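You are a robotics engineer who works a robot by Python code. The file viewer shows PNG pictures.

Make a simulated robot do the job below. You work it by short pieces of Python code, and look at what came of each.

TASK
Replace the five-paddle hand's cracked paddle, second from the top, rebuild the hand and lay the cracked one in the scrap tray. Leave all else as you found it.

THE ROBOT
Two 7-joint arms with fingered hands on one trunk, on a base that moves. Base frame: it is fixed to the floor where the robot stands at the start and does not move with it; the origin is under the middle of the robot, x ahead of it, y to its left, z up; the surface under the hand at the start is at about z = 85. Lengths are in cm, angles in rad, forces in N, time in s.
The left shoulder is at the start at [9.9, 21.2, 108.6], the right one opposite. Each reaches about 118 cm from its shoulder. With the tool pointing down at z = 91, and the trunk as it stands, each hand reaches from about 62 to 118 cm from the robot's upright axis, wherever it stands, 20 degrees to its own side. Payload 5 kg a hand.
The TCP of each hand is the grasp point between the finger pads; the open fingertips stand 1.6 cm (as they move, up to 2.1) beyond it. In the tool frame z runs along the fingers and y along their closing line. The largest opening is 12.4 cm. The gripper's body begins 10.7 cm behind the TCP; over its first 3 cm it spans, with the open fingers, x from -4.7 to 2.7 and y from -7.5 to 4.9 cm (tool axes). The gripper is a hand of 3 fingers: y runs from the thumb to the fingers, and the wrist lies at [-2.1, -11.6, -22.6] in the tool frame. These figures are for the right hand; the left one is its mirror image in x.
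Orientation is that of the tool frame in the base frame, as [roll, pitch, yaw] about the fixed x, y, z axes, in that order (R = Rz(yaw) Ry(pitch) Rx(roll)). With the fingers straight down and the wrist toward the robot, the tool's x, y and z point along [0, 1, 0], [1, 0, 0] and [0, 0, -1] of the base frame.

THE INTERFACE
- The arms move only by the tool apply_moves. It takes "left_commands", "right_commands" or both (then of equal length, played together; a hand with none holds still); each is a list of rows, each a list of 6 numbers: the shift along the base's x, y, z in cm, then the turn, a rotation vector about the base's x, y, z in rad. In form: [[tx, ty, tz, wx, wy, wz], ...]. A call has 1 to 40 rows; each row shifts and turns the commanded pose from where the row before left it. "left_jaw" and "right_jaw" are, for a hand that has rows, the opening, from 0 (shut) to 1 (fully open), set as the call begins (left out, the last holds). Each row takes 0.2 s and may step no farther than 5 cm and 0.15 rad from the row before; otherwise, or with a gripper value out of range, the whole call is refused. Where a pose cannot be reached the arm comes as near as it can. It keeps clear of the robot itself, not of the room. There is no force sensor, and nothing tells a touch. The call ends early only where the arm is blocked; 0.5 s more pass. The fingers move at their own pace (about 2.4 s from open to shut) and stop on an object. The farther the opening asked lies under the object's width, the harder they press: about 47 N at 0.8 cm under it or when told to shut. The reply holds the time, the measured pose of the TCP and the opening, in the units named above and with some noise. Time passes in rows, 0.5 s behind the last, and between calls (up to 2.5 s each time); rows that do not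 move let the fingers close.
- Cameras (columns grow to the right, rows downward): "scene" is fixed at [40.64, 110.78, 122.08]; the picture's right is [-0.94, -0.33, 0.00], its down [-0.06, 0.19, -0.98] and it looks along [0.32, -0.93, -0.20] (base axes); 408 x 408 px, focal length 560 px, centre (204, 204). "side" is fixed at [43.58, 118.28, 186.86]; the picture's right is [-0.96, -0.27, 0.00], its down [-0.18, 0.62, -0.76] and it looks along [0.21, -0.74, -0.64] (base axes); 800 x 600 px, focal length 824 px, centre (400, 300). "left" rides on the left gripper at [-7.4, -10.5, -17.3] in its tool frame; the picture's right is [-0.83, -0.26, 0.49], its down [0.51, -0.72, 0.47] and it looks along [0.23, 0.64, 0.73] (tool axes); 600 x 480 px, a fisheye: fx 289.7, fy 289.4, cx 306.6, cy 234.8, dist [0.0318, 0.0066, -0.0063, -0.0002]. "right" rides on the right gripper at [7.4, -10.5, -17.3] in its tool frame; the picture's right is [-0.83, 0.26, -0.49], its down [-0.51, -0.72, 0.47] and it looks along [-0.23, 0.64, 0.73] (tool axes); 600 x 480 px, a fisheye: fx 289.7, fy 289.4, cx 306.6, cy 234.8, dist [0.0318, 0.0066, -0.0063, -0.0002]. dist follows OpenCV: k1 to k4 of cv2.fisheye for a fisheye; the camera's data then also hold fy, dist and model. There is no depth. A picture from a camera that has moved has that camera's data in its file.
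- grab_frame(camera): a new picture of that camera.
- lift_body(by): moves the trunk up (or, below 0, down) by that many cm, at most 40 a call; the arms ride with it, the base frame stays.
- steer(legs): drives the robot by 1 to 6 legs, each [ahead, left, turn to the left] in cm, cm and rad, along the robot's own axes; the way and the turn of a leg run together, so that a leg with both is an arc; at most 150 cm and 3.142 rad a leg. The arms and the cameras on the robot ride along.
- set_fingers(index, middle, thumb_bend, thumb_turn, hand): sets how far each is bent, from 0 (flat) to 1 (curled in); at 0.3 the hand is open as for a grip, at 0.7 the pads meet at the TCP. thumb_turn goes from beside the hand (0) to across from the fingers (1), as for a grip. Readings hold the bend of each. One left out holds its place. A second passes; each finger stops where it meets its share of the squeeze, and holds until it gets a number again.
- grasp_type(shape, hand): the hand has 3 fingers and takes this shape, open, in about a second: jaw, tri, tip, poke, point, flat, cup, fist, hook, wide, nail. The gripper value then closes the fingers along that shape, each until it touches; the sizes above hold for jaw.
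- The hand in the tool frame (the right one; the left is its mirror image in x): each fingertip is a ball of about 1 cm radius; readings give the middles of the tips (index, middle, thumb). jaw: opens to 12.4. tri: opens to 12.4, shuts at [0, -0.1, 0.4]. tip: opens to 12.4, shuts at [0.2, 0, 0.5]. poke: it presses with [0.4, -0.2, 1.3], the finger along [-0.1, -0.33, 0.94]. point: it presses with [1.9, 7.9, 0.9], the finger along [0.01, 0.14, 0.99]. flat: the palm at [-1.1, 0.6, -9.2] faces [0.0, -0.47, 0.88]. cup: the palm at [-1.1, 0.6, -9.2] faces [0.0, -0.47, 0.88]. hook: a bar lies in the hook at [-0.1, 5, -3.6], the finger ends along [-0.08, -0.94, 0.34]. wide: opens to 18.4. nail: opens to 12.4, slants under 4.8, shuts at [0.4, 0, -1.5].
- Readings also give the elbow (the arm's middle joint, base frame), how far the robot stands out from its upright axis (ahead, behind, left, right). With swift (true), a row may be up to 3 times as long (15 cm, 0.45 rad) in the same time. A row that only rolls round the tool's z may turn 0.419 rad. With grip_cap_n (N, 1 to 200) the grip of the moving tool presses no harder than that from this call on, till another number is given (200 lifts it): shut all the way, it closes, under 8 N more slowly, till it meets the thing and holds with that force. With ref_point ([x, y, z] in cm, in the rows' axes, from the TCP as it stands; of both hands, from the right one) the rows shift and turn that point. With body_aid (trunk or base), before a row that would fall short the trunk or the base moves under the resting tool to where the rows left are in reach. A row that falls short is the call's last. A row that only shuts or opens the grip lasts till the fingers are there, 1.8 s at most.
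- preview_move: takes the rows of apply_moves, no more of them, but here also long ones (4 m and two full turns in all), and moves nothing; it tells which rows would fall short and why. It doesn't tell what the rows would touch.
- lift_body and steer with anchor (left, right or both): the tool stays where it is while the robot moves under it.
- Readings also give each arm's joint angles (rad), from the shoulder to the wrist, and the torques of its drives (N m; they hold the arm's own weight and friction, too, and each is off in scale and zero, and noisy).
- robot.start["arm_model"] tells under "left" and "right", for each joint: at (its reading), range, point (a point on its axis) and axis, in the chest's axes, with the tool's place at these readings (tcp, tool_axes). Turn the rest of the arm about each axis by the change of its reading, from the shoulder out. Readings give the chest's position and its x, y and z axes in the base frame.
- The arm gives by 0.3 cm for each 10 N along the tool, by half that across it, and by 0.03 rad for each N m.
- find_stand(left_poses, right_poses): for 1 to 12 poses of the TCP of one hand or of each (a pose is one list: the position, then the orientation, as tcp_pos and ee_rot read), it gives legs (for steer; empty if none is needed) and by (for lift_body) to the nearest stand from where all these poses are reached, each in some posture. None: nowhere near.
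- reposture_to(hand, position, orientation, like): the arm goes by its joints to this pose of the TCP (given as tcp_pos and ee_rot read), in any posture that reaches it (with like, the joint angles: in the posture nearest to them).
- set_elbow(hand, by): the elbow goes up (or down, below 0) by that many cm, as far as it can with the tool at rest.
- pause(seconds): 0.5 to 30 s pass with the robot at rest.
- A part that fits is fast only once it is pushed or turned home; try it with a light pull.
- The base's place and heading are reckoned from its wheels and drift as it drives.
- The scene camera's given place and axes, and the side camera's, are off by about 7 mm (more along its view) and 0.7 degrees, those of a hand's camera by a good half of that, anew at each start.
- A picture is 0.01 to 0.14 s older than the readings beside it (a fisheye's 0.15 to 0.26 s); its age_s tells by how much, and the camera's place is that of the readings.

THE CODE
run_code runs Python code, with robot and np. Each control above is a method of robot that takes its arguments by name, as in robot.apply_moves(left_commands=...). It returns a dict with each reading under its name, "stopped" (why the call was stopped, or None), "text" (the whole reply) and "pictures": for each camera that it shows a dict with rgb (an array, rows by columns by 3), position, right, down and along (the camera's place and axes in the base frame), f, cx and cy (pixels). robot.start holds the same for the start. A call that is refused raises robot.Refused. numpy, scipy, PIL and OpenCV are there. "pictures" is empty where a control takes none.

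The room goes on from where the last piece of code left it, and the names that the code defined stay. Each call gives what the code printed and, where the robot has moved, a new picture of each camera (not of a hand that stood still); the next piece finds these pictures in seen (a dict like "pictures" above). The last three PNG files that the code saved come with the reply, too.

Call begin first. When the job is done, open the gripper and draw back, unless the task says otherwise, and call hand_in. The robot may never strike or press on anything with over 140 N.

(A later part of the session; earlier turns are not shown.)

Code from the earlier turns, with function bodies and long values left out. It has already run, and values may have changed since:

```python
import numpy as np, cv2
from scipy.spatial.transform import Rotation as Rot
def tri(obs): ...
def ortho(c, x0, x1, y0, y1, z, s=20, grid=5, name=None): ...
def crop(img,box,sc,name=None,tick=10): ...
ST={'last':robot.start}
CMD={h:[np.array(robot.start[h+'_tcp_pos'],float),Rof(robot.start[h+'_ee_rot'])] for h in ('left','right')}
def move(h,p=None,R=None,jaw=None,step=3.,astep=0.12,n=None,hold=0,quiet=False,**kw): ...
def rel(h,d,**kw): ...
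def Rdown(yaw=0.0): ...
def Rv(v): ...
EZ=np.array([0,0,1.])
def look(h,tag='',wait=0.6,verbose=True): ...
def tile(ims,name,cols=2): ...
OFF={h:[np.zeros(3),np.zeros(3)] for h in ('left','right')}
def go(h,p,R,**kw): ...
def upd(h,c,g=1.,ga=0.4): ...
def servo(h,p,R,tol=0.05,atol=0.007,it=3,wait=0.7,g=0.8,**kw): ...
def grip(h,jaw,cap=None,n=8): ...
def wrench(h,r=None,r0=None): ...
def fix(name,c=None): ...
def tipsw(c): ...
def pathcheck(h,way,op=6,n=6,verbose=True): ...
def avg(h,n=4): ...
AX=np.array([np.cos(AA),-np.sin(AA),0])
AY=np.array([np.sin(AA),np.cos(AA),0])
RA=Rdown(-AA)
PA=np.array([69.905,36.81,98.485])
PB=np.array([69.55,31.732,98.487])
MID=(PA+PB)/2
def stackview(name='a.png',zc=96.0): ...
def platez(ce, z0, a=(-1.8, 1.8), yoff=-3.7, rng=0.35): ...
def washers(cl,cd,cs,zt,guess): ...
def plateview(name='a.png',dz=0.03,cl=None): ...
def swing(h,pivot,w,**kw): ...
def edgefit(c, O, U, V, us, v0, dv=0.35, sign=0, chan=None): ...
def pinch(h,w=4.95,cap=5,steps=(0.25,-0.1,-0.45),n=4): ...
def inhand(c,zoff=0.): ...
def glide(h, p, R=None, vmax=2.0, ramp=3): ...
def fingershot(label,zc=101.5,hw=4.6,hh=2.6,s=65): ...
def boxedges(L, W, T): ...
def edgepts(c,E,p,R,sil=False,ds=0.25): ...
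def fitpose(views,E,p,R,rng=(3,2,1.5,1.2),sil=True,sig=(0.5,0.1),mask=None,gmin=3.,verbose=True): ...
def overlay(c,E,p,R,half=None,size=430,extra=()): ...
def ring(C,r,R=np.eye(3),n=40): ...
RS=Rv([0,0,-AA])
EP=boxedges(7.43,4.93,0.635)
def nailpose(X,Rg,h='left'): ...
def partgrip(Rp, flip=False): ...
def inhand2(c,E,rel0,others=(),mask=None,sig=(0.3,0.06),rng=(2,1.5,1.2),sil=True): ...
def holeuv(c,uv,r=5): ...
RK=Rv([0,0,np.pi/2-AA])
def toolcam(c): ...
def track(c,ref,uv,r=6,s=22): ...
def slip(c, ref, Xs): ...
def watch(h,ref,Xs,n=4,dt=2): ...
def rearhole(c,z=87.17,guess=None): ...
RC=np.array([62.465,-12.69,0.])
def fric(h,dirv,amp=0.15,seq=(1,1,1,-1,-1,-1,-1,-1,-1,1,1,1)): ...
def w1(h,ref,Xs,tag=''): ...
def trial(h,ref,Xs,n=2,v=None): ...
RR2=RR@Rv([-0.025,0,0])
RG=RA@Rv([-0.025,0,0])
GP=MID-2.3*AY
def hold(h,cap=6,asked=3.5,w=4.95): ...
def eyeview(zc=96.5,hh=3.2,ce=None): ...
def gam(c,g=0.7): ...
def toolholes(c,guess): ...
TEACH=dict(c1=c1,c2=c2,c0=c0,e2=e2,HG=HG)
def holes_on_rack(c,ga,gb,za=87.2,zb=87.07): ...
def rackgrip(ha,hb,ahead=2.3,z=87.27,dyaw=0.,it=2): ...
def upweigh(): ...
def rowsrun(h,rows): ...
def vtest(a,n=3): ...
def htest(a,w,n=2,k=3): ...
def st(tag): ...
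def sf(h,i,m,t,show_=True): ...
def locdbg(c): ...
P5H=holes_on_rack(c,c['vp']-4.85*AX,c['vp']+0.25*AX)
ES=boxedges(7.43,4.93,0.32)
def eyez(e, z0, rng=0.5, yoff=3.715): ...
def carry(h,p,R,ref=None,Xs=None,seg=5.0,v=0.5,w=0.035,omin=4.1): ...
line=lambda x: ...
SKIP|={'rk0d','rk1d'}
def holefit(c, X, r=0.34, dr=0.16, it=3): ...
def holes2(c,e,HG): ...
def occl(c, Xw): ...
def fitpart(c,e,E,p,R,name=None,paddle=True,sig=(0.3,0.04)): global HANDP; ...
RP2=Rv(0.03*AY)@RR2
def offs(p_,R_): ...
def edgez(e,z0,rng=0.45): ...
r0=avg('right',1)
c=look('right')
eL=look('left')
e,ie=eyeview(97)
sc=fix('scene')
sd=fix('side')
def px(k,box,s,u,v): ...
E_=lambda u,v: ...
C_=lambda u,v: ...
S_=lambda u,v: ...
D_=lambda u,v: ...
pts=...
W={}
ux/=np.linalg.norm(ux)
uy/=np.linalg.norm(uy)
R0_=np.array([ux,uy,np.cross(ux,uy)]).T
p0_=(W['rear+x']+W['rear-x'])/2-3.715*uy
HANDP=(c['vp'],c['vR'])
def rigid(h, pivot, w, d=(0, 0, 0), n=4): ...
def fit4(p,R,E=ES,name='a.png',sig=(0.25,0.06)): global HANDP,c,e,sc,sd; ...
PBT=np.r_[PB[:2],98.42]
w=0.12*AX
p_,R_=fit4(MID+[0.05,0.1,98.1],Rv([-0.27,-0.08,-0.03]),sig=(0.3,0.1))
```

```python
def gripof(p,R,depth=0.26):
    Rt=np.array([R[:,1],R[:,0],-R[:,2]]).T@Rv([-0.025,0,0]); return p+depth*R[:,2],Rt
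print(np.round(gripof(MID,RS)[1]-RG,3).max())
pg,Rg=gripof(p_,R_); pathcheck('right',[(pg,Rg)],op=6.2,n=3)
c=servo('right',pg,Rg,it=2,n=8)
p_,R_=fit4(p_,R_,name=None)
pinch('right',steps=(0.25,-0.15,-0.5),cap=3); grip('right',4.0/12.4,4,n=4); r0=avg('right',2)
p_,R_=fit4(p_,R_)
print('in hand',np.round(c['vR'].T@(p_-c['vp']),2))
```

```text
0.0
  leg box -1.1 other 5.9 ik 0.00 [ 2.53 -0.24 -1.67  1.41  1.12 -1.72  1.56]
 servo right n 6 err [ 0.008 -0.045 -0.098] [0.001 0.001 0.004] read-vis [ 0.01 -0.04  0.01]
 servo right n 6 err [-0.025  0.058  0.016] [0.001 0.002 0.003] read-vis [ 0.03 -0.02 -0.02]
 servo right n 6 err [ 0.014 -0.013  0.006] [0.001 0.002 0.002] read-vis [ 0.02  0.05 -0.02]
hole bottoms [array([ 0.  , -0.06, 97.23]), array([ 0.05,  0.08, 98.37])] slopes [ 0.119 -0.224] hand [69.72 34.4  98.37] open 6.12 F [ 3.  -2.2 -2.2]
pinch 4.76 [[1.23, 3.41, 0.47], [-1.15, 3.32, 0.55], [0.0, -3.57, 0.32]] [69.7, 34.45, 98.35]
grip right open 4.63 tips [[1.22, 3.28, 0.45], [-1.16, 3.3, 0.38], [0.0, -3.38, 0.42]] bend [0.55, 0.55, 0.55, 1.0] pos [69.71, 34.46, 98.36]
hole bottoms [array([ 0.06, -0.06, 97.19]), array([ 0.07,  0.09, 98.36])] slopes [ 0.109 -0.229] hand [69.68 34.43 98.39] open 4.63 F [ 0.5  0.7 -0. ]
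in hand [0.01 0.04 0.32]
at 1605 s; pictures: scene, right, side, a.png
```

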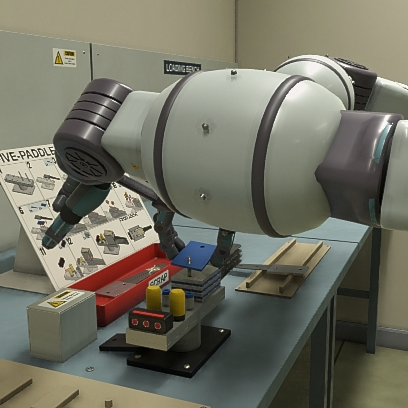

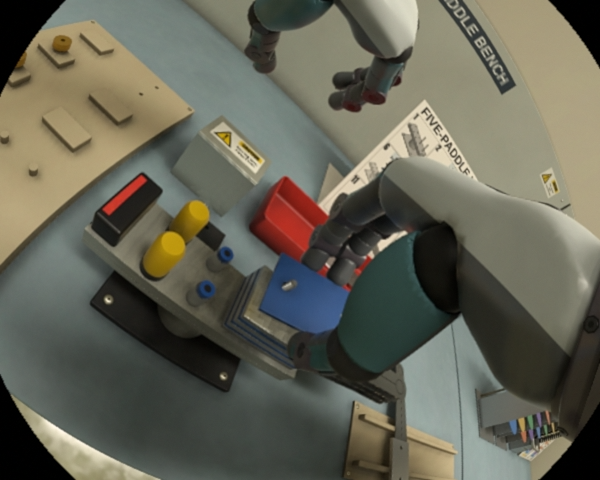

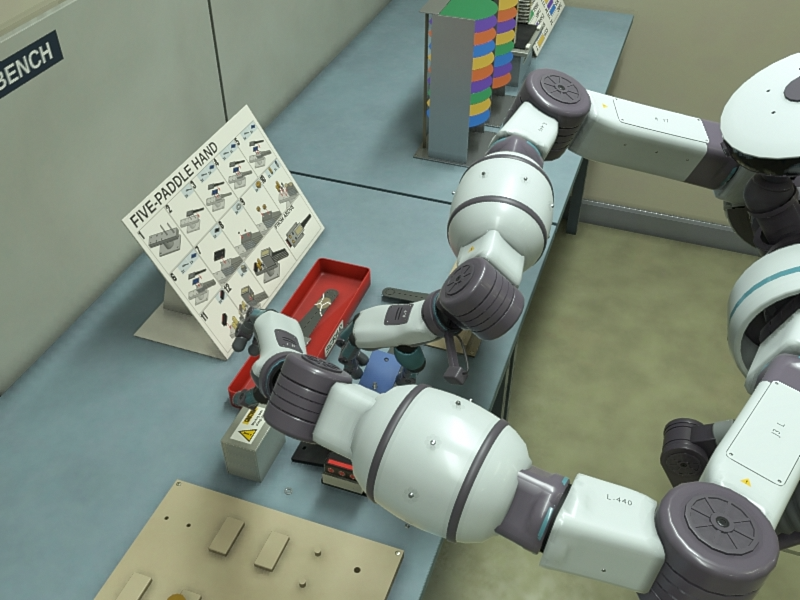

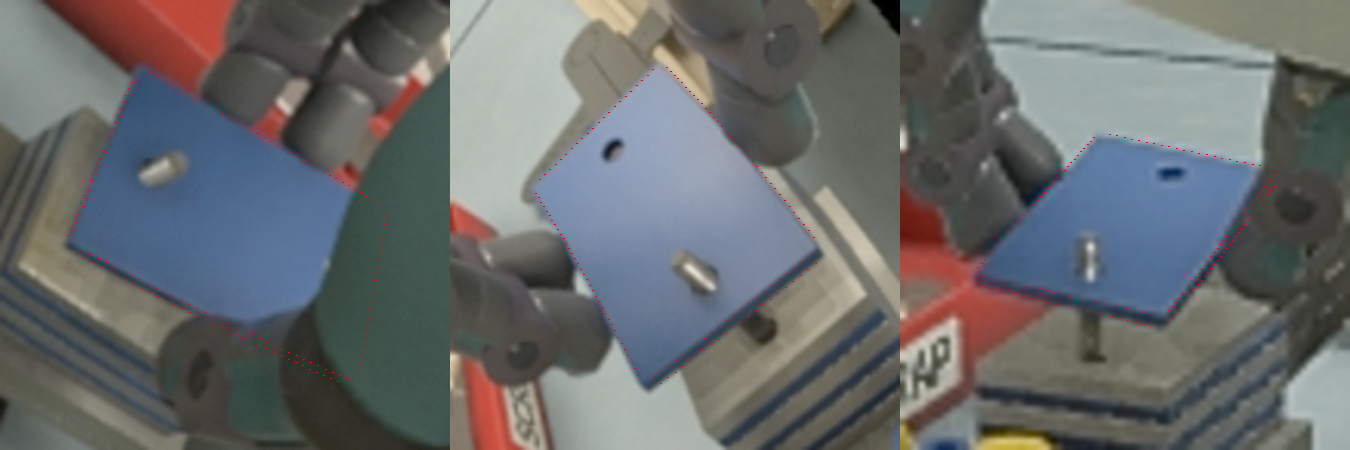

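```python
upd('right',c,1.0,0.)
w=Rot.from_matrix(Rv(0.11*AX)@Rv(0.11*R_[:,1])).as_rotvec(); d=-0.05*AX-0.05*AY
rigid('right',PBT,w,d,n=6)
p_,R_=fit4(PBT+Rv(w)@(p_-PBT)+d,Rv(w)@R_)
print('in hand',np.round(c['vR'].T@(p_-c['vp']),2))
```

```text
hole bottoms [array([ 0.09, -0.08, 97.41]), array([ 0.11,  0.04, 98.46])] slopes [-0.015 -0.206] hand [69.75 34.34 98.61] open 4.7 F [-2.2  5.2  1.6]
in hand [0.01 0.07 0.37]
at 1607 s; pictures: scene, right, side, a.png
```

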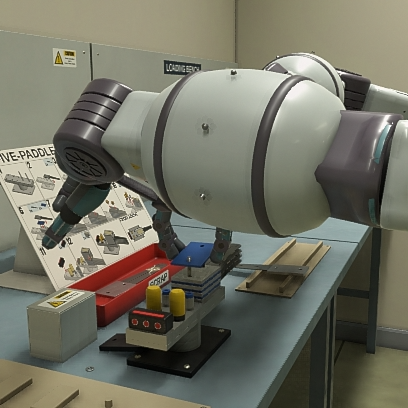

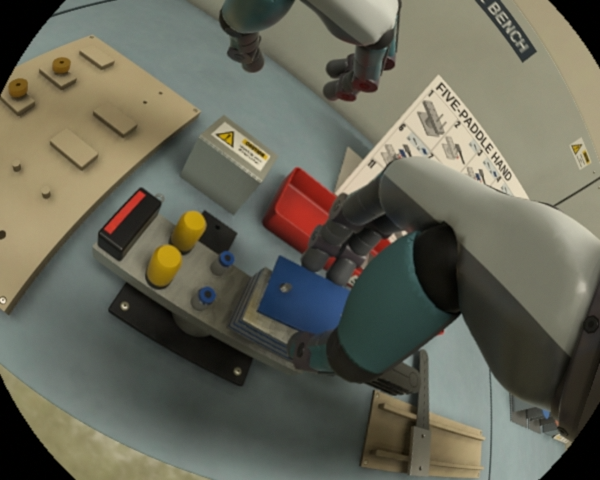

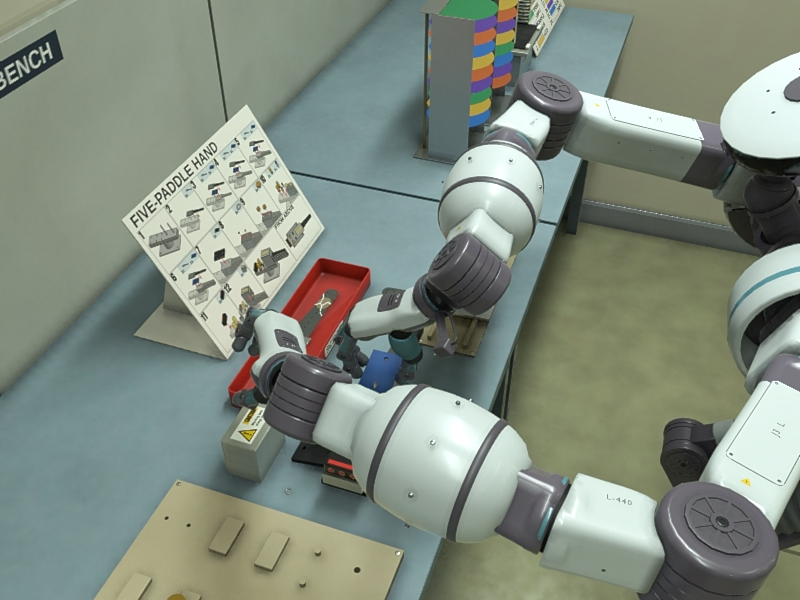

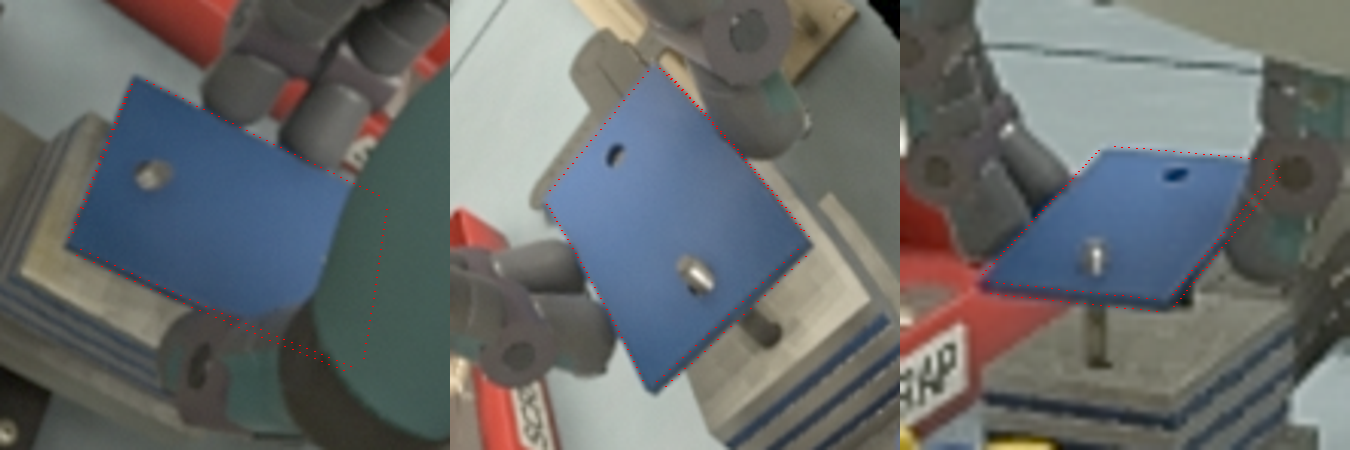

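```python
d=-0.10*AX+0.06*AY; rel('right',d,n=1,quiet=True); p_,R_=fit4(p_+d,R_,name=None)
def bott(p,R,T=0.32): return np.array([[(p+R@[0,s*2.54,-T]-P_)@AX,(p+R@[0,s*2.54,-T]-P_)@AY,(p+R@[0,s*2.54,-T])[2]] for s,P_ in ((1,PA),(-1,PB))])
for k in range(2):
    b=bott(p_,R_); w=0.05*AX; d=-0.7*b[0,0]*AX-0.7*(b[0,1]+0.02)*AY-0.035*AY
    rigid('right',PBT,w,d,n=4)
    p_,R_=fit4(PBT+Rv(w*0.5)@(p_-PBT)+d,Rv(w*0.5)@R_)
    print('in hand',np.round(c['vR'].T@(p_-c['vp']),2),'hand pitch',np.round(c['vR'][2,0],3))
```

```text
hole bottoms [array([ 0.1 , -0.11, 97.39]), array([ 0.09,  0.02, 98.48])] slopes [-0.018 -0.216] hand [69.71 34.4  98.73] open 4.7 F [-3.5  2.7  2.2]
hole bottoms [array([ 0.05, -0.11, 97.23]), array([ 0.08, -0.  , 98.23])] slopes [-0.216 -0.197] hand [69.52 34.41 98.88] open 4.26 F [-1.9  0.8 -0.1]
in hand [-0.07  0.31  0.87] hand pitch -0.069
hole bottoms [array([ 0.03, -0.1 , 97.24]), array([ 0.07,  0.01, 98.22])] slopes [-0.225 -0.193] hand [69.43 34.42 98.96] open 4.16 F [-3.   2.7  0.8]
in hand [-0.1   0.38  0.95] hand pitch -0.021
at 1611 s; pictures: scene, right, side, a.png
```

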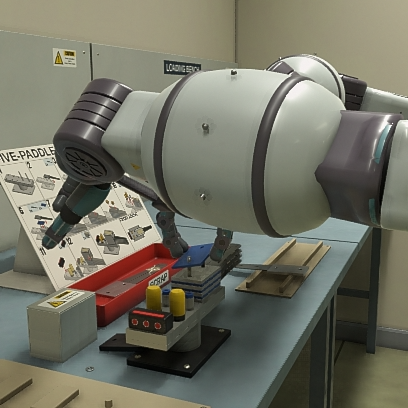

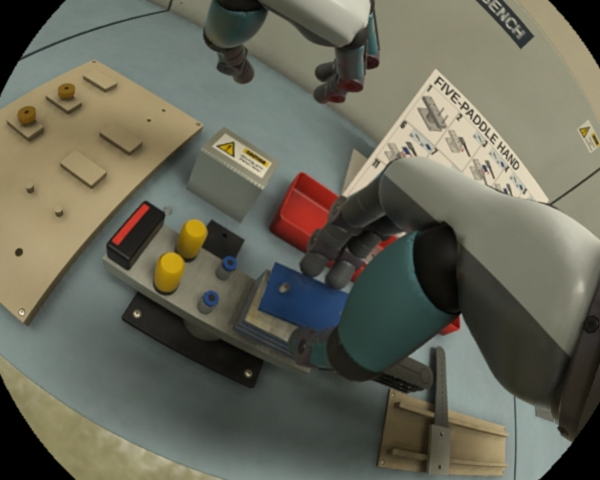

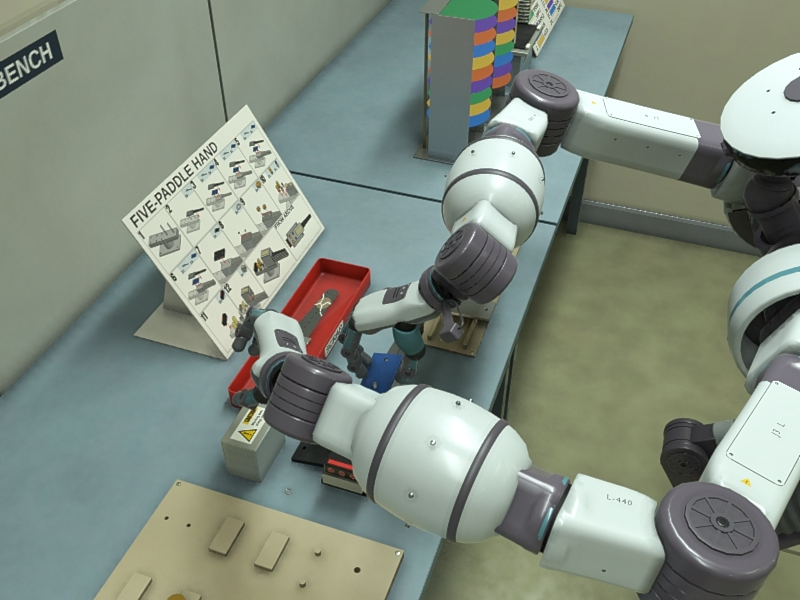

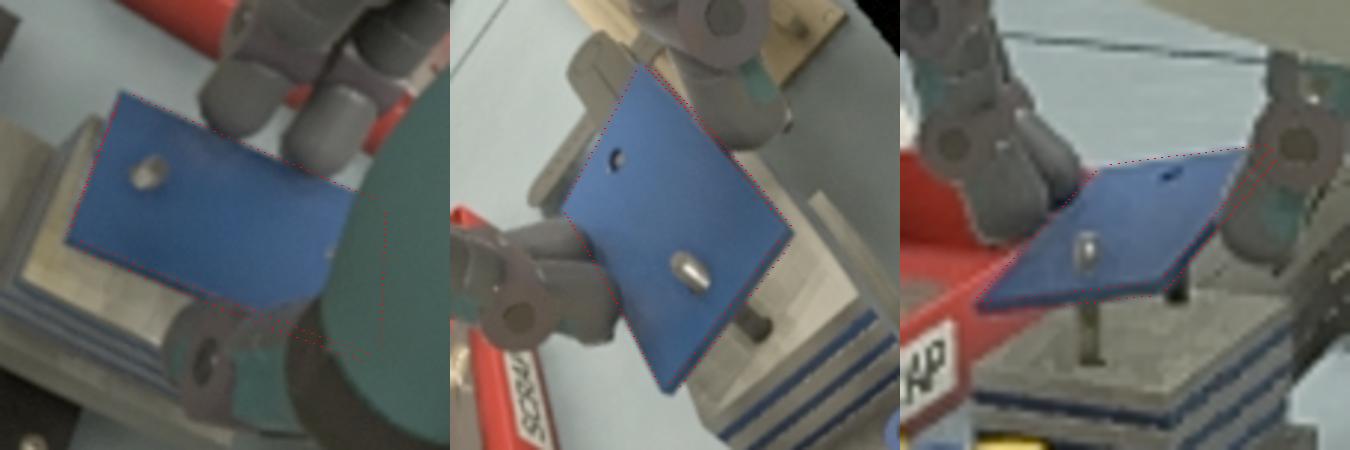

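```python
grip('right',5.8/12.4,200,n=3)
p_,R_=fit4(p_,R_,name=None)
go('right',MID-2.1*AY+[0,0,102.2],RA,n=5,quiet=True)
grip('right',1.1/12.4,200,n=6)
c=servo('right',MID-2.1*AY+[0,0,101.2],RA,it=1); r0=avg('right',2)
p_,R_=fit4(p_,R_,name='b.png')
for k in range(10):
    rel('right',[0,0,-0.2],n=2,quiet=True); r=avg('right',1); F=wrench('right',r,r0)[:3]
    p_,R_=fit4(p_,R_,sig=(0.3,0.1))
    b=bott(p_,R_)
    if F[2]<-5 or abs(R_[2,1])<0.07 or b[0,2]<96.9: break
```

```text
grip right open 5.67 tips [[1.19, 3.75, 0.52], [-1.2, 3.82, 0.54], [-0.03, -4.07, 0.3]] bend [0.51, 0.52, 0.52, 1.0] pos [69.45, 34.5, 98.98]
hole bottoms [array([ 0.03, -0.09, 97.27]), array([ 0.08,  0.02, 98.24])] slopes [-0.202 -0.193] hand [69.48 34.4  98.94] open 5.67 F [-3.6  3.8  1.3]
grip right open 1.09 tips [[1.2, 1.45, 0.53], [-1.24, 1.52, 0.46], [0.05, -1.59, 0.28]] bend [0.66, 0.67, 0.66, 1.0] pos [69.56, 32.21, 102.24]
 servo right n 11 err [ 0.056 -0.012 -0.086] [-0.005 -0.004 -0.005] read-vis [0.06 0.12 0.02]
 servo right n 12 err [ 0.041 -0.007  0.043] [ 0.004 -0.001 -0.005] read-vis [-0.   -0.1   0.03]
hole bottoms [array([ 0.03, -0.06, 97.25]), array([ 0.08,  0.04, 98.21])] slopes [-0.19  -0.189] hand [ 69.64  32.17 101.24] open 1.09 F [-0.5  0.3  0.4]
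hole bottoms [array([ 0.04, -0.06, 97.25]), array([ 0.1 ,  0.04, 98.19])] slopes [-0.192 -0.184] hand [ 69.64  32.17 101.05] open 1.09 F [-1.1 -1.9 -0.8]
hole bottoms [array([ 0.04, -0.08, 97.24]), array([ 0.1 ,  0.02, 98.18])] slopes [-0.189 -0.185] hand [ 69.61  32.15 100.85] open 1.09 F [-0.5 -0.6  0.6]
hole bottoms [array([ 0.04, -0.07, 97.24]), array([ 0.09,  0.03, 98.19])] slopes [-0.19  -0.186] hand [ 69.62  32.16 100.69] open 1.09 F [-0.6 -0.8 -0.3]
hole bottoms [array([ 0.13,  0.13, 97.46]), array([ 0.08,  0.15, 97.82])] slopes [-0.229 -0.072] hand [ 69.62  32.17 100.51] open 1.09 F [-0.7 -0.5 -0.1]
hole bottoms [array([ 0.19,  0.18, 97.52]), array([ 0.15,  0.19, 97.52])] slopes [-0.218  0.   ] hand [ 69.62  32.17 100.26] open 1.09 F [-0.1  1.2  0.7]
at 1630 s; pictures: scene, right, side, b.png, a.png
```

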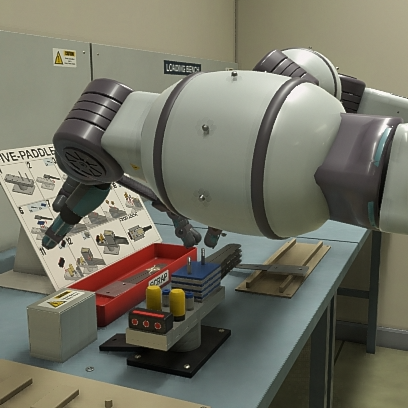

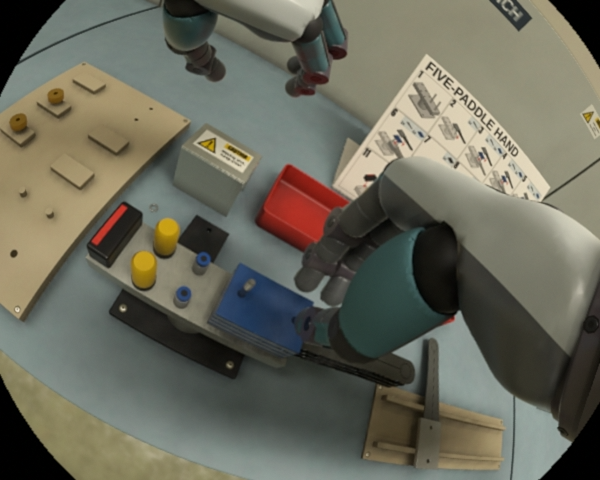

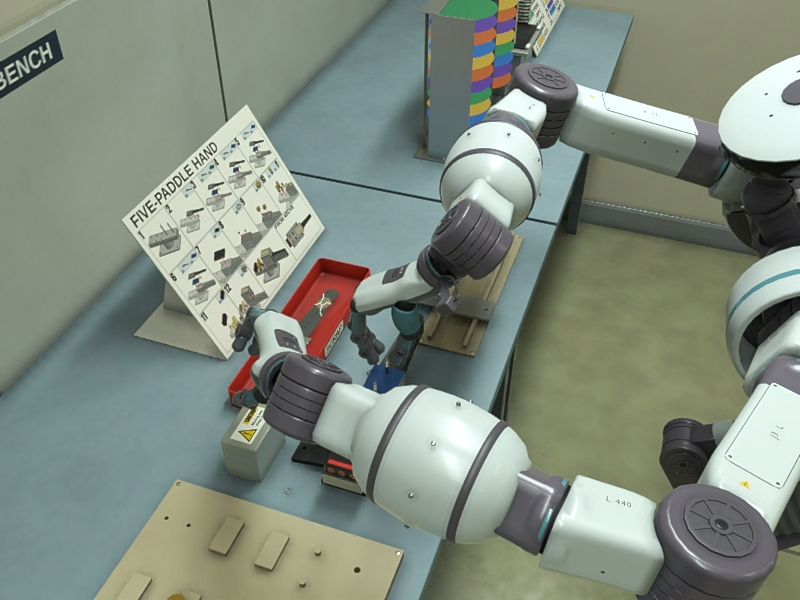

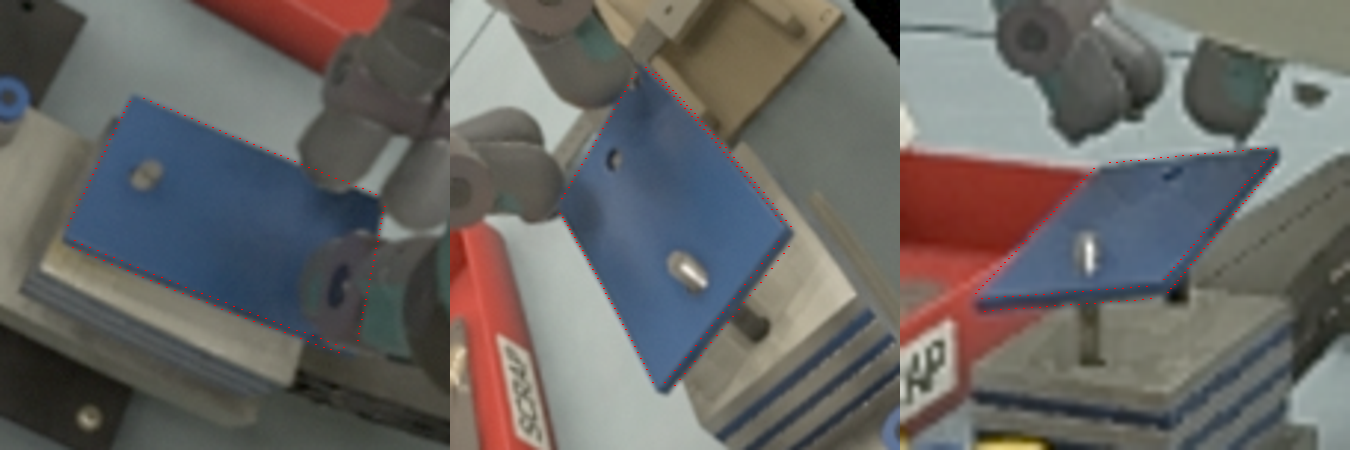

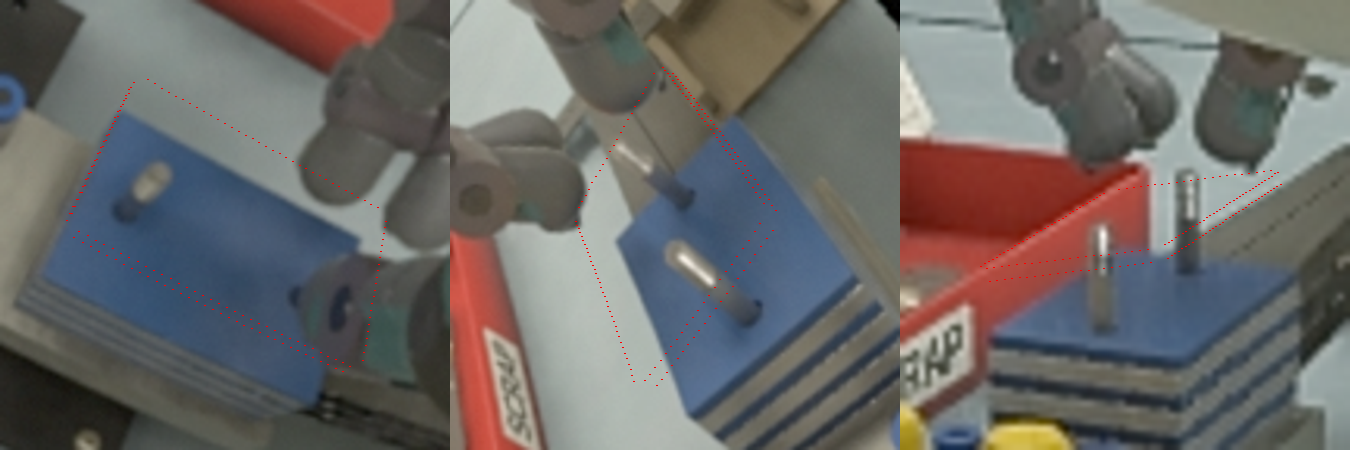

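```python
go('right',MID-2.1*AY+[0,0,102],RG,n=3,quiet=True); c=look('right'); e,ie=eyeview(95.5); upd('right',c,1.0); OFFP=[x.copy() for x in OFF['right']]
SKIP-={'bs1c'}
go('right',[65,10,101],Rdown(0.8),jaw=5.8/12.4,quiet=True,grip_cap_n=200)
c=servo('right',RC+15.85*AY+0.2*AX+[0,0,90.2],RR2,it=1)
ha,hb=holes_on_rack(c,*P5H)
p5,R5=fitpose([c],EP,(ha+hb)/2,Rv(0.03*AY)@RK,rng=(2,1.5,1.2),sig=(0.15,[1e-3,1e-3,.05]),mask=lambda k,cc,X,Xw:X[:,1]>-2)
print((p5-RC)@AX,(p5-RC)@AY,ST['last']['right_opening'])
tile([ie,crop(gam(c),(200,200,480,420),2,tick=0)],'a.png')
```

```text
loc right 12 res 0.12 tcp [ 69.567  32.229 102.05 ] vis-read [ 0.02 -0.07 -0.07] [ 0.002 -0.002  0.001]
 servo right n 2 err [-0.004 -0.176  0.061] [-0.005  0.003 -0.   ] read-vis [-0.03 -0.   -0.05]
 servo right n 2 err [0.004 0.005 0.031] [-0.005  0.003 -0.   ] read-vis [-0.05  0.06 -0.02]
holes [-4.53 15.85  0.73 15.82] len 5.26 yaw -0.006
fit [61.695  3.558 86.815] rot [0.024 0.023 1.499] [(58, 0.14)]
-1.8886602644597341 16.156429553808934 5.69
at 1639 s; pictures: scene, right, side, a.png
```

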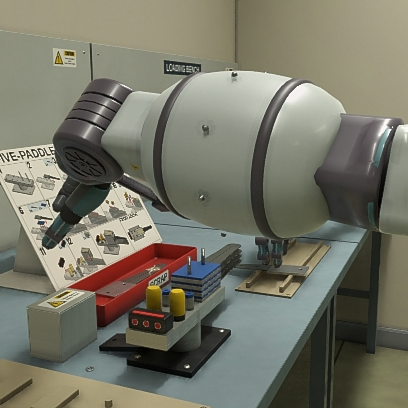

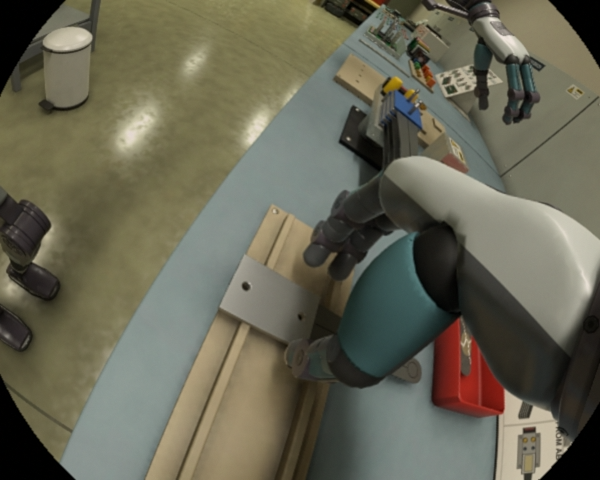

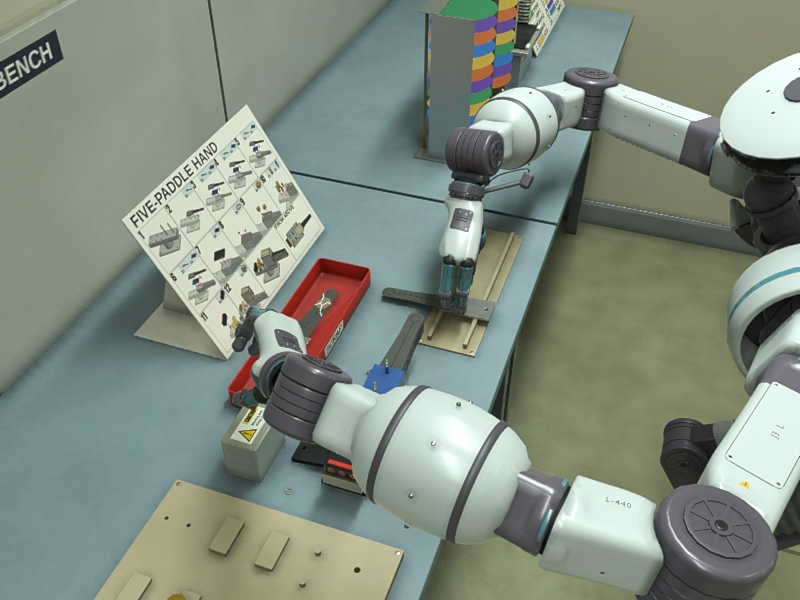

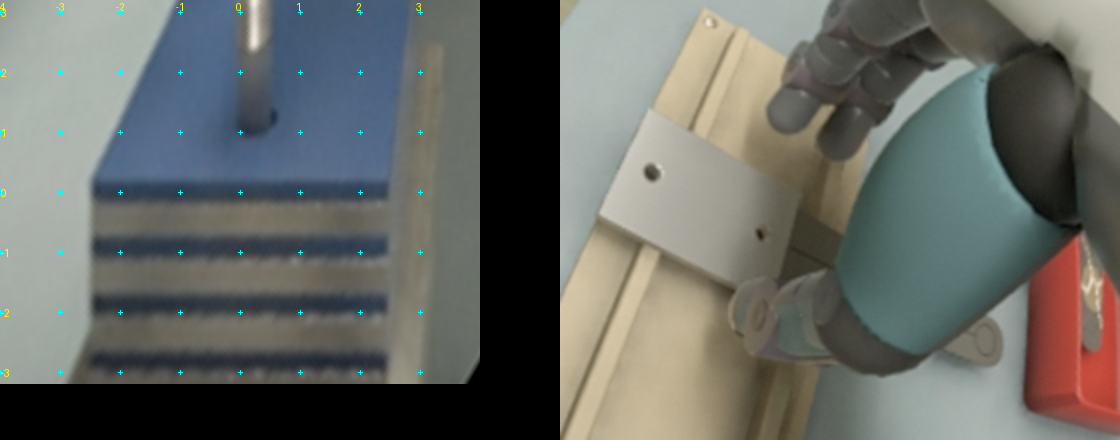

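```python
c=servo('right',RC+0.27*AX+15.83*AY+[0,0,87.26],RP2,it=2,step=0.6)
hold('right',cap=7.5); c0=look('right')
ha,hb=holes_on_rack(c0,ha,hb); Xt=ha+18.4*AX; Xt[2]=86.45
XS=[c0['vR'].T@(X-c0['vp']) for X in (ha,Xt)]; print(XS); ref=c0
rel('right',[0,0,1.0],n=4,quiet=True); c=look('right'); s=slip(c,ref,XS); print(s)
assert abs(s[1][1])<1.0
carry('right',RC+15.8*AY+0.3*AX+[0,0,89.3],RR2,ref,XS)
carry('right',[65,5,90.3],RG,ref,XS)
carry('right',[68,9,100.0],RG,ref,XS)
c=look('right'); upd('right',c,1.0)
carry('right',GP+[0,0,100.0],RG,ref,XS,seg=6.0,v=0.6)
c=look('right'); e,ie=eyeview(98.5); upd('right',c,1.0); r0=avg('right',1)
p_,R_=fit4(c['vp']+c['vR']@[2.25,0.05,0.15],Rv(0.03*AX)@RS,E=EP)
p2,R2=fitpart(c,e,EP,p_,R_); print(edgez(e,c['vp'][2]-0.6,0.35)-c['vp'][2],slip(c,TEACH['c2'],[np.array([-13.55,0,0.3])]))
```

```text
servo right n 2 err [ 0.056  0.116 -0.075] [-0.004 -0.005 -0.   ] read-vis [-0.05  0.03  0.02]
 servo right n 2 err [-0.042  0.04  -0.08 ] [ 0.001  0.006 -0.   ] read-vis [ 0.03  0.03 -0.05]
 servo right n 2 err [-0.038 -0.042  0.091] [ 0.     0.006 -0.   ] read-vis [-0.12 -0.05 -0.09]
pinch 4.46 [[1.16, 3.33, 0.66], [-1.21, 3.24, 0.51], [0.03, -3.62, 0.44]] [63.74, 3.03, 87.47]
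grip right open 4.42 tips [[1.26, 3.22, 0.53], [-1.25, 3.18, 0.42], [0.04, -3.43, 0.38]] bend [0.55, 0.55, 0.55, 1.0] pos [63.75, 3.01, 87.44]
loc right 2 res 0.03 tcp [63.815  2.956 87.362] vis-read [ 0.06 -0.05 -0.08] [-0.001 -0.    -0.001]
holes [-4.51 15.77  0.75 15.74] len 5.26 yaw -0.005
[array([4.769, 0.054, 0.334]), array([-13.646,   0.056,   0.424])]
loc right 2 res 0.08 tcp [63.857  2.948 88.353] vis-read [-0.1  -0.05 -0.01] [ 0.001 -0.     0.001]
[(0.96, -0.112, -0.04), (0.9, 0.349, 0.06)]
  carry 1651.7 [63.74, 3.09, 89.3] 4.4 [(0.96, -0.127, -0.1), (0.92, 0.353, -0.05)]
  carry 1653.7 [63.98, 3.33, 89.61] 4.4 [(0.96, -0.081, -0.12), (0.93, 0.357, -0.02)]
  carry 1655.9 [64.43, 3.79, 89.85] 4.4 [(0.92, -0.085, -0.16), (0.94, 0.369, -0.03)]
  carry 1658.2 [64.71, 4.1, 89.94] 4.46 [(0.95, 0.026, -0.06), (0.91, 0.014, -1.33)]
  carry 1660.5 [64.97, 4.44, 89.95] 4.45 [(0.94, 0.127, -0.98), (0.92, 0.08, 0.35)]
  carry 1662.7 [65.22, 4.76, 90.16] 4.45 [(0.94, 0.13, -1.15), (0.57, 0.095, 0.55)]
  carry 1664.6 [66.14, 6.08, 93.5] 4.41 [(0.66, 0.078, -0.6), (0.52, 0.179, -0.74)]
  carry 1666.4 [67.08, 7.54, 96.68] 4.41 [(-1.0, 0.0, 0.0), (0.52, 0.207, -0.72)]
  carry 1668.4 [68.04, 8.97, 99.83] 4.49 [(-1.0, 0.0, 0.0), (0.64, 0.119, 0.21)]
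loc right 19 res 0.08 tcp [68.061  8.84  99.844] vis-read [ 0.02 -0.12  0.02] [-0.002 -0.001 -0.001]
  carry 1671.5 [68.44, 14.59, 99.73] 4.49 [(-1.0, 0.0, 0.0), (0.58, 0.132, 0.27)]
  carry 1673.9 [68.85, 20.53, 99.98] 4.47 [(-1.0, 0.0, 0.0), (0.56, 0.148, 0.18)]
  carry 1676.5 [69.28, 26.32, 99.83] 4.34 [(-1.0, 0.0, 0.0), (0.59, 0.246, -1.61)]
  carry 1679.0 [69.59, 32.11, 99.88] 4.24 [(0.94, -0.08, -0.73), (0.56, 0.876, -0.98)]
loc right 11 res 0.04 tcp [69.58  32.057 99.891] vis-read [-0.01 -0.03 -0.01] [ 0.001 -0.001 -0.002]
hole bottoms [array([-0.06,  0.05, 99.4 ]), array([ 0.05,  0.08, 98.96])] slopes [0.003 0.087] hand [69.62 32.06 99.9 ] open 4.34 F [ 0.4 -0.5 -0.1]
fit [69.715 34.283 99.813] rot [ 0.087 -0.01  -0.047] [(57, 0.13), (61, 0.12)]
  holes - pins [array([ -0.072,  -0.004, 100.034]), array([ 0.046,  0.027, 99.592])] tilt [0.008 0.087]
[-0.402 -0.412] [(0.99, 0.409, 1.89)]
at 1681 s; pictures: scene, right, side, a.png
```

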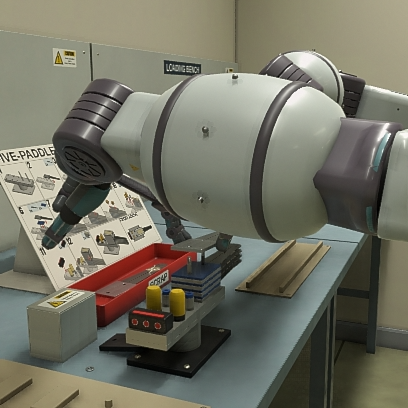

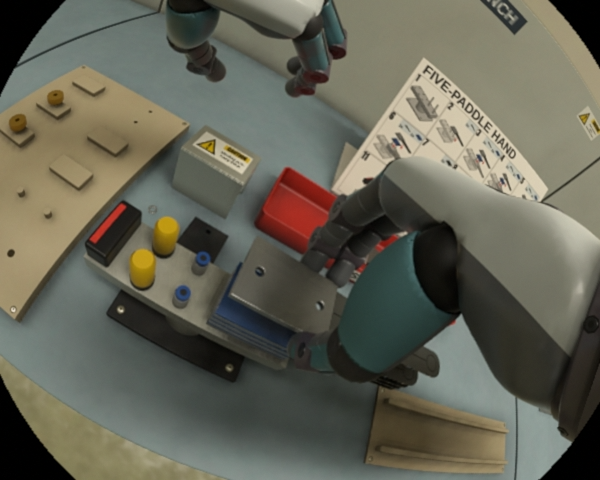

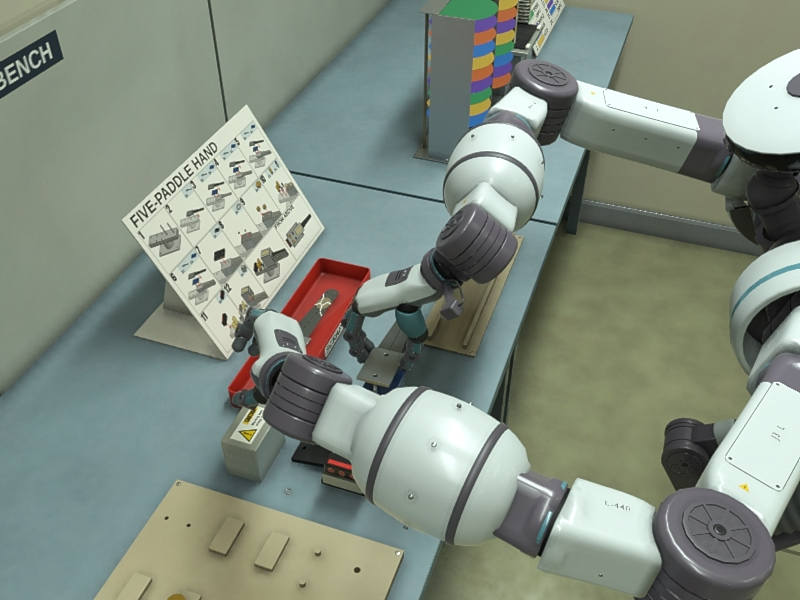

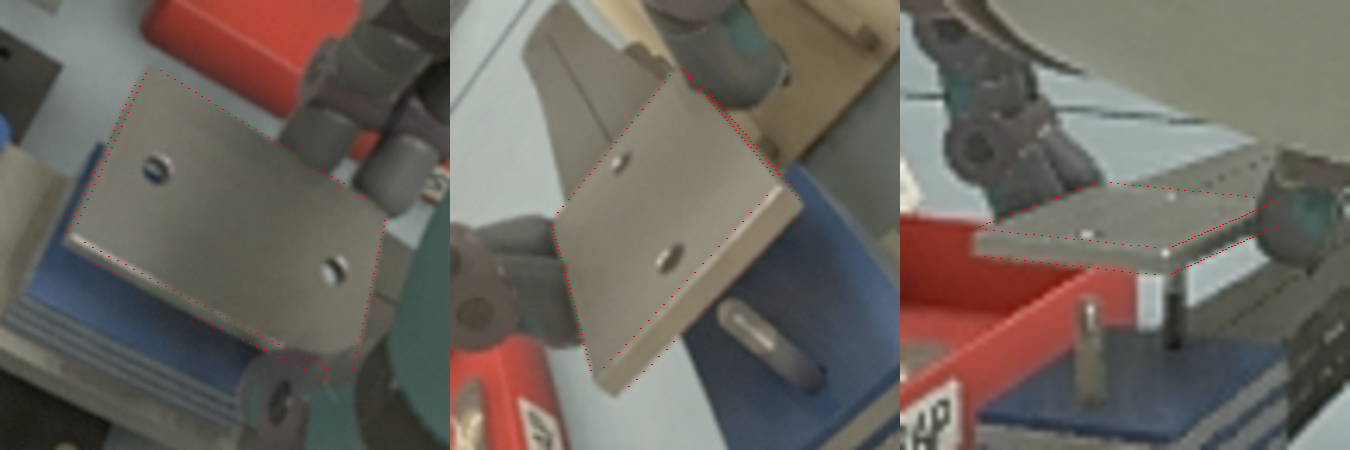

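```python
def align(p,R,E,T,tilt0=0.02,zb=98.62,paddle=True):
    # turn the part level and square, bring its holes over the pins at height zb
    b=bott(p,R,T); yaw=-(b[1,0]-b[0,0])/5.08*0.8
    w=Rot.from_matrix(Rv([0,0,yaw])@Rv(-(R[2,1]-tilt0)*AX)).as_rotvec(); piv=p+R@[0,0,-T]
    d=-b[:,0].mean()*AX-b[:,1].mean()*AY+[0,0,zb-piv[2]]
    rigid('right',piv,w,d,n=3)
    return fit4(piv+Rv(w)@(p-piv)+d,Rv(w)@R,E=E)
p_,R_=align(p_,R_,EP,0.635,zb=98.7)
b=bott(p_,R_,0.635)
if np.abs(b[:,:2].mean(0)).max()>0.05:
    d=-b[:,0].mean()*AX-b[:,1].mean()*AY; rel('right',d,n=1,quiet=True); p_,R_=fit4(p_+d,R_,E=EP); b=bott(p_,R_,0.635)
if np.abs(b[:,:2].mean(0)).max()<0.08:
    r0=avg('right',1); z0=c['vp'][2]-b[:,2]
    for k in range(5):
        rel('right',[0,0,-0.2],n=2,quiet=True); p_,R_=fit4(p_+[0,0,-0.15],R_,E=EP); b=bott(p_,R_,0.635)
        lagz=z0-(c['vp'][2]-b[:,2]); print('   pushed up',np.round(lagz,2))
        if lagz.max()>0.22 or wrench('right',ST['last'],r0)[2]<-6: break
```

```text
hole bottoms [array([-0.02,  0.1 , 98.76]), array([ 0.01,  0.11, 98.68])] slopes [-0.005  0.015] hand [69.63 32.15 99.52] open 4.34 F [ 0.9 -1.4 -0.2]
hole bottoms [array([ 0.03,  0.02, 98.79]), array([ 0.05,  0.03, 98.71])] slopes [-0.005  0.015] hand [69.65 32.06 99.56] open 4.34 F [ 0.4 -1.8 -0.7]
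hole bottoms [array([ 0.06, -0.  , 98.46]), array([ 0.01,  0.01, 98.53])] slopes [ 0.004 -0.013] hand [69.63 32.   99.37] open 4.42 F [-2.  -2.9  0.1]
   pushed up [-0.13  0.01]
hole bottoms [array([-0.01, -0.01, 98.2 ]), array([-0.06, -0.  , 98.26])] slopes [ 0.004 -0.011] hand [69.56 32.   99.11] open 4.42 F [-0.2 -0.5 -0.2]
   pushed up [-0.14 -0.  ]
hole bottoms [array([-0.03, -0.06, 98.02]), array([ 0.02, -0.05, 98.05])] slopes [ 0.013 -0.006] hand [69.61 32.01 98.94] open 4.37 F [-2.2 -0.7 -0.2]
   pushed up [-0.14 -0.04]
hole bottoms [array([-0.01, -0.08, 97.84]), array([ 0.05, -0.07, 97.86])] slopes [ 0.009 -0.004] hand [69.62 31.98 98.76] open 4.39 F [-1.9 -3.  -1. ]
   pushed up [-0.14 -0.04]
hole bottoms [array([ 0.05, -0.02, 97.64]), array([ 0.01, -0.01, 97.64])] slopes [ 0.014 -0.   ] hand [69.6  32.01 98.55] open 4.37 F [-1.5 -0.6 -0.4]
   pushed up [-0.13 -0.06]
at 1690 s; pictures: scene, right, side, a.png
```

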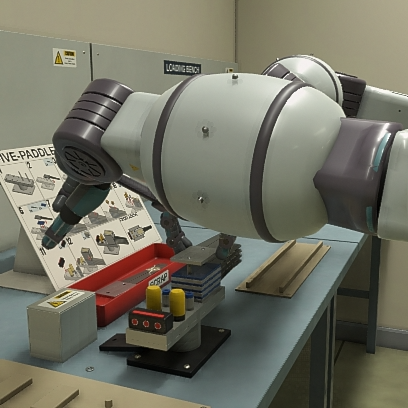

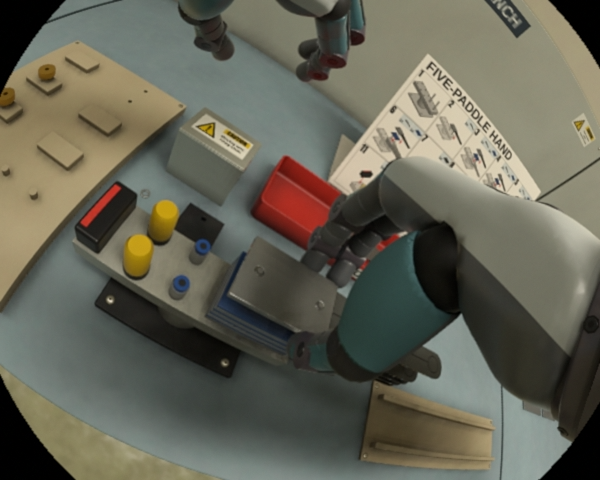

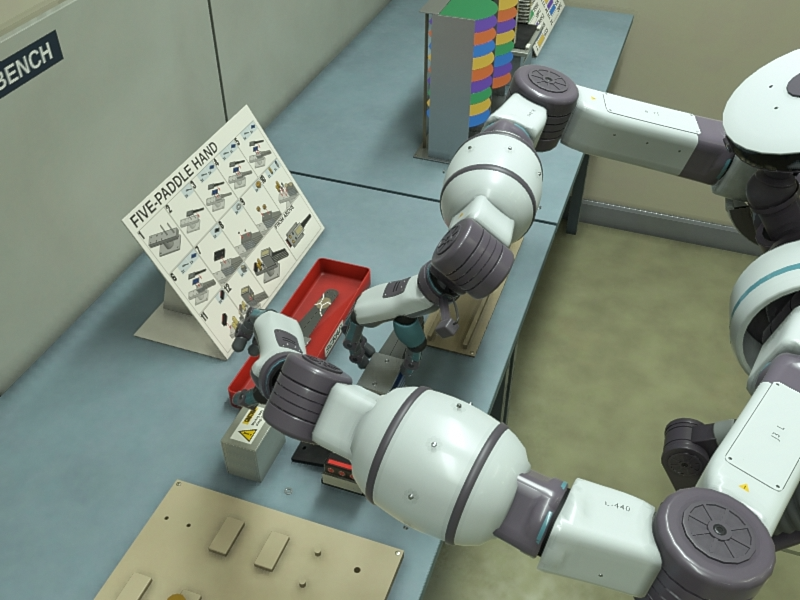

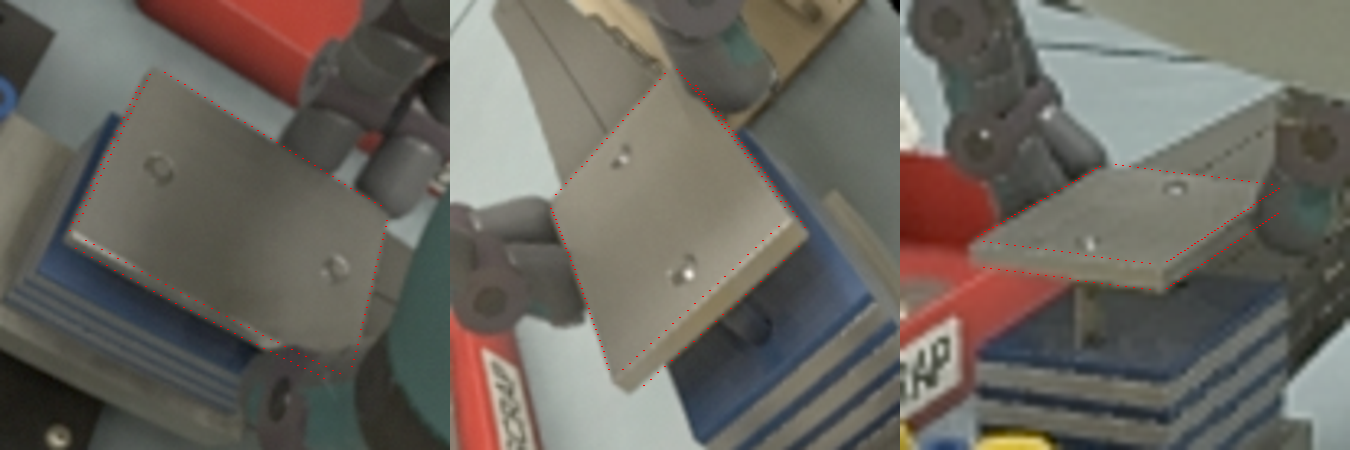

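```python
for k in range(5):
    rel('right',[0,0,-0.35],n=2,quiet=True); r=avg('right',1); F=wrench('right',r,r0)[:3]; print(r['right_tcp_pos'],np.round(F,1),r['right_opening'])
    if F[2]<-6 or r['right_opening']<4.1: break
grip('right',5.8/12.4,200,n=3)
go('right',GP+[0,0,101],RG,n=6,quiet=True)
c=look('right'); e,ie=eyeview(96.5)
e0,i00=eyeview(96.5,ce=dict(eL))
tile([ie,crop(gam(c),(190,230,350,390),3,tick=0),crop(gam(fix('scene')),(160,230,250,310),5.3,tick=0)],'a.png',3)
ortho(c,70,92,18,56,85.0,s=26,grid=2,name='b.png')
```

```text
[69.73, 31.99, 98.21] [-1.7 -1.2  0.5] 4.41
[69.56, 31.91, 97.78] [-0.8  0.2 -0.4] 4.46
[69.57, 32.07, 97.53] [-0.6 -0.3 -0.1] 4.46
[69.64, 32.04, 97.13] [-1.4 -1.2  0.5] 4.46
[69.6, 32.08, 96.83] [-1.4  1.5  0.9] 4.46
grip right open 5.66 tips [[1.36, 3.87, 0.47], [-1.16, 3.89, 0.5], [0.0, -4.0, 0.4]] bend [0.51, 0.51, 0.52, 1.0] pos [69.6, 32.08, 96.83]
loc right 10 res 0.06 tcp [ 69.659  32.028 101.07 ] vis-read [-0.07 -0.1   0.06] [-0.001 -0.003 -0.001]
at 1700 s; pictures: scene, right, side, a.png, b.png
```

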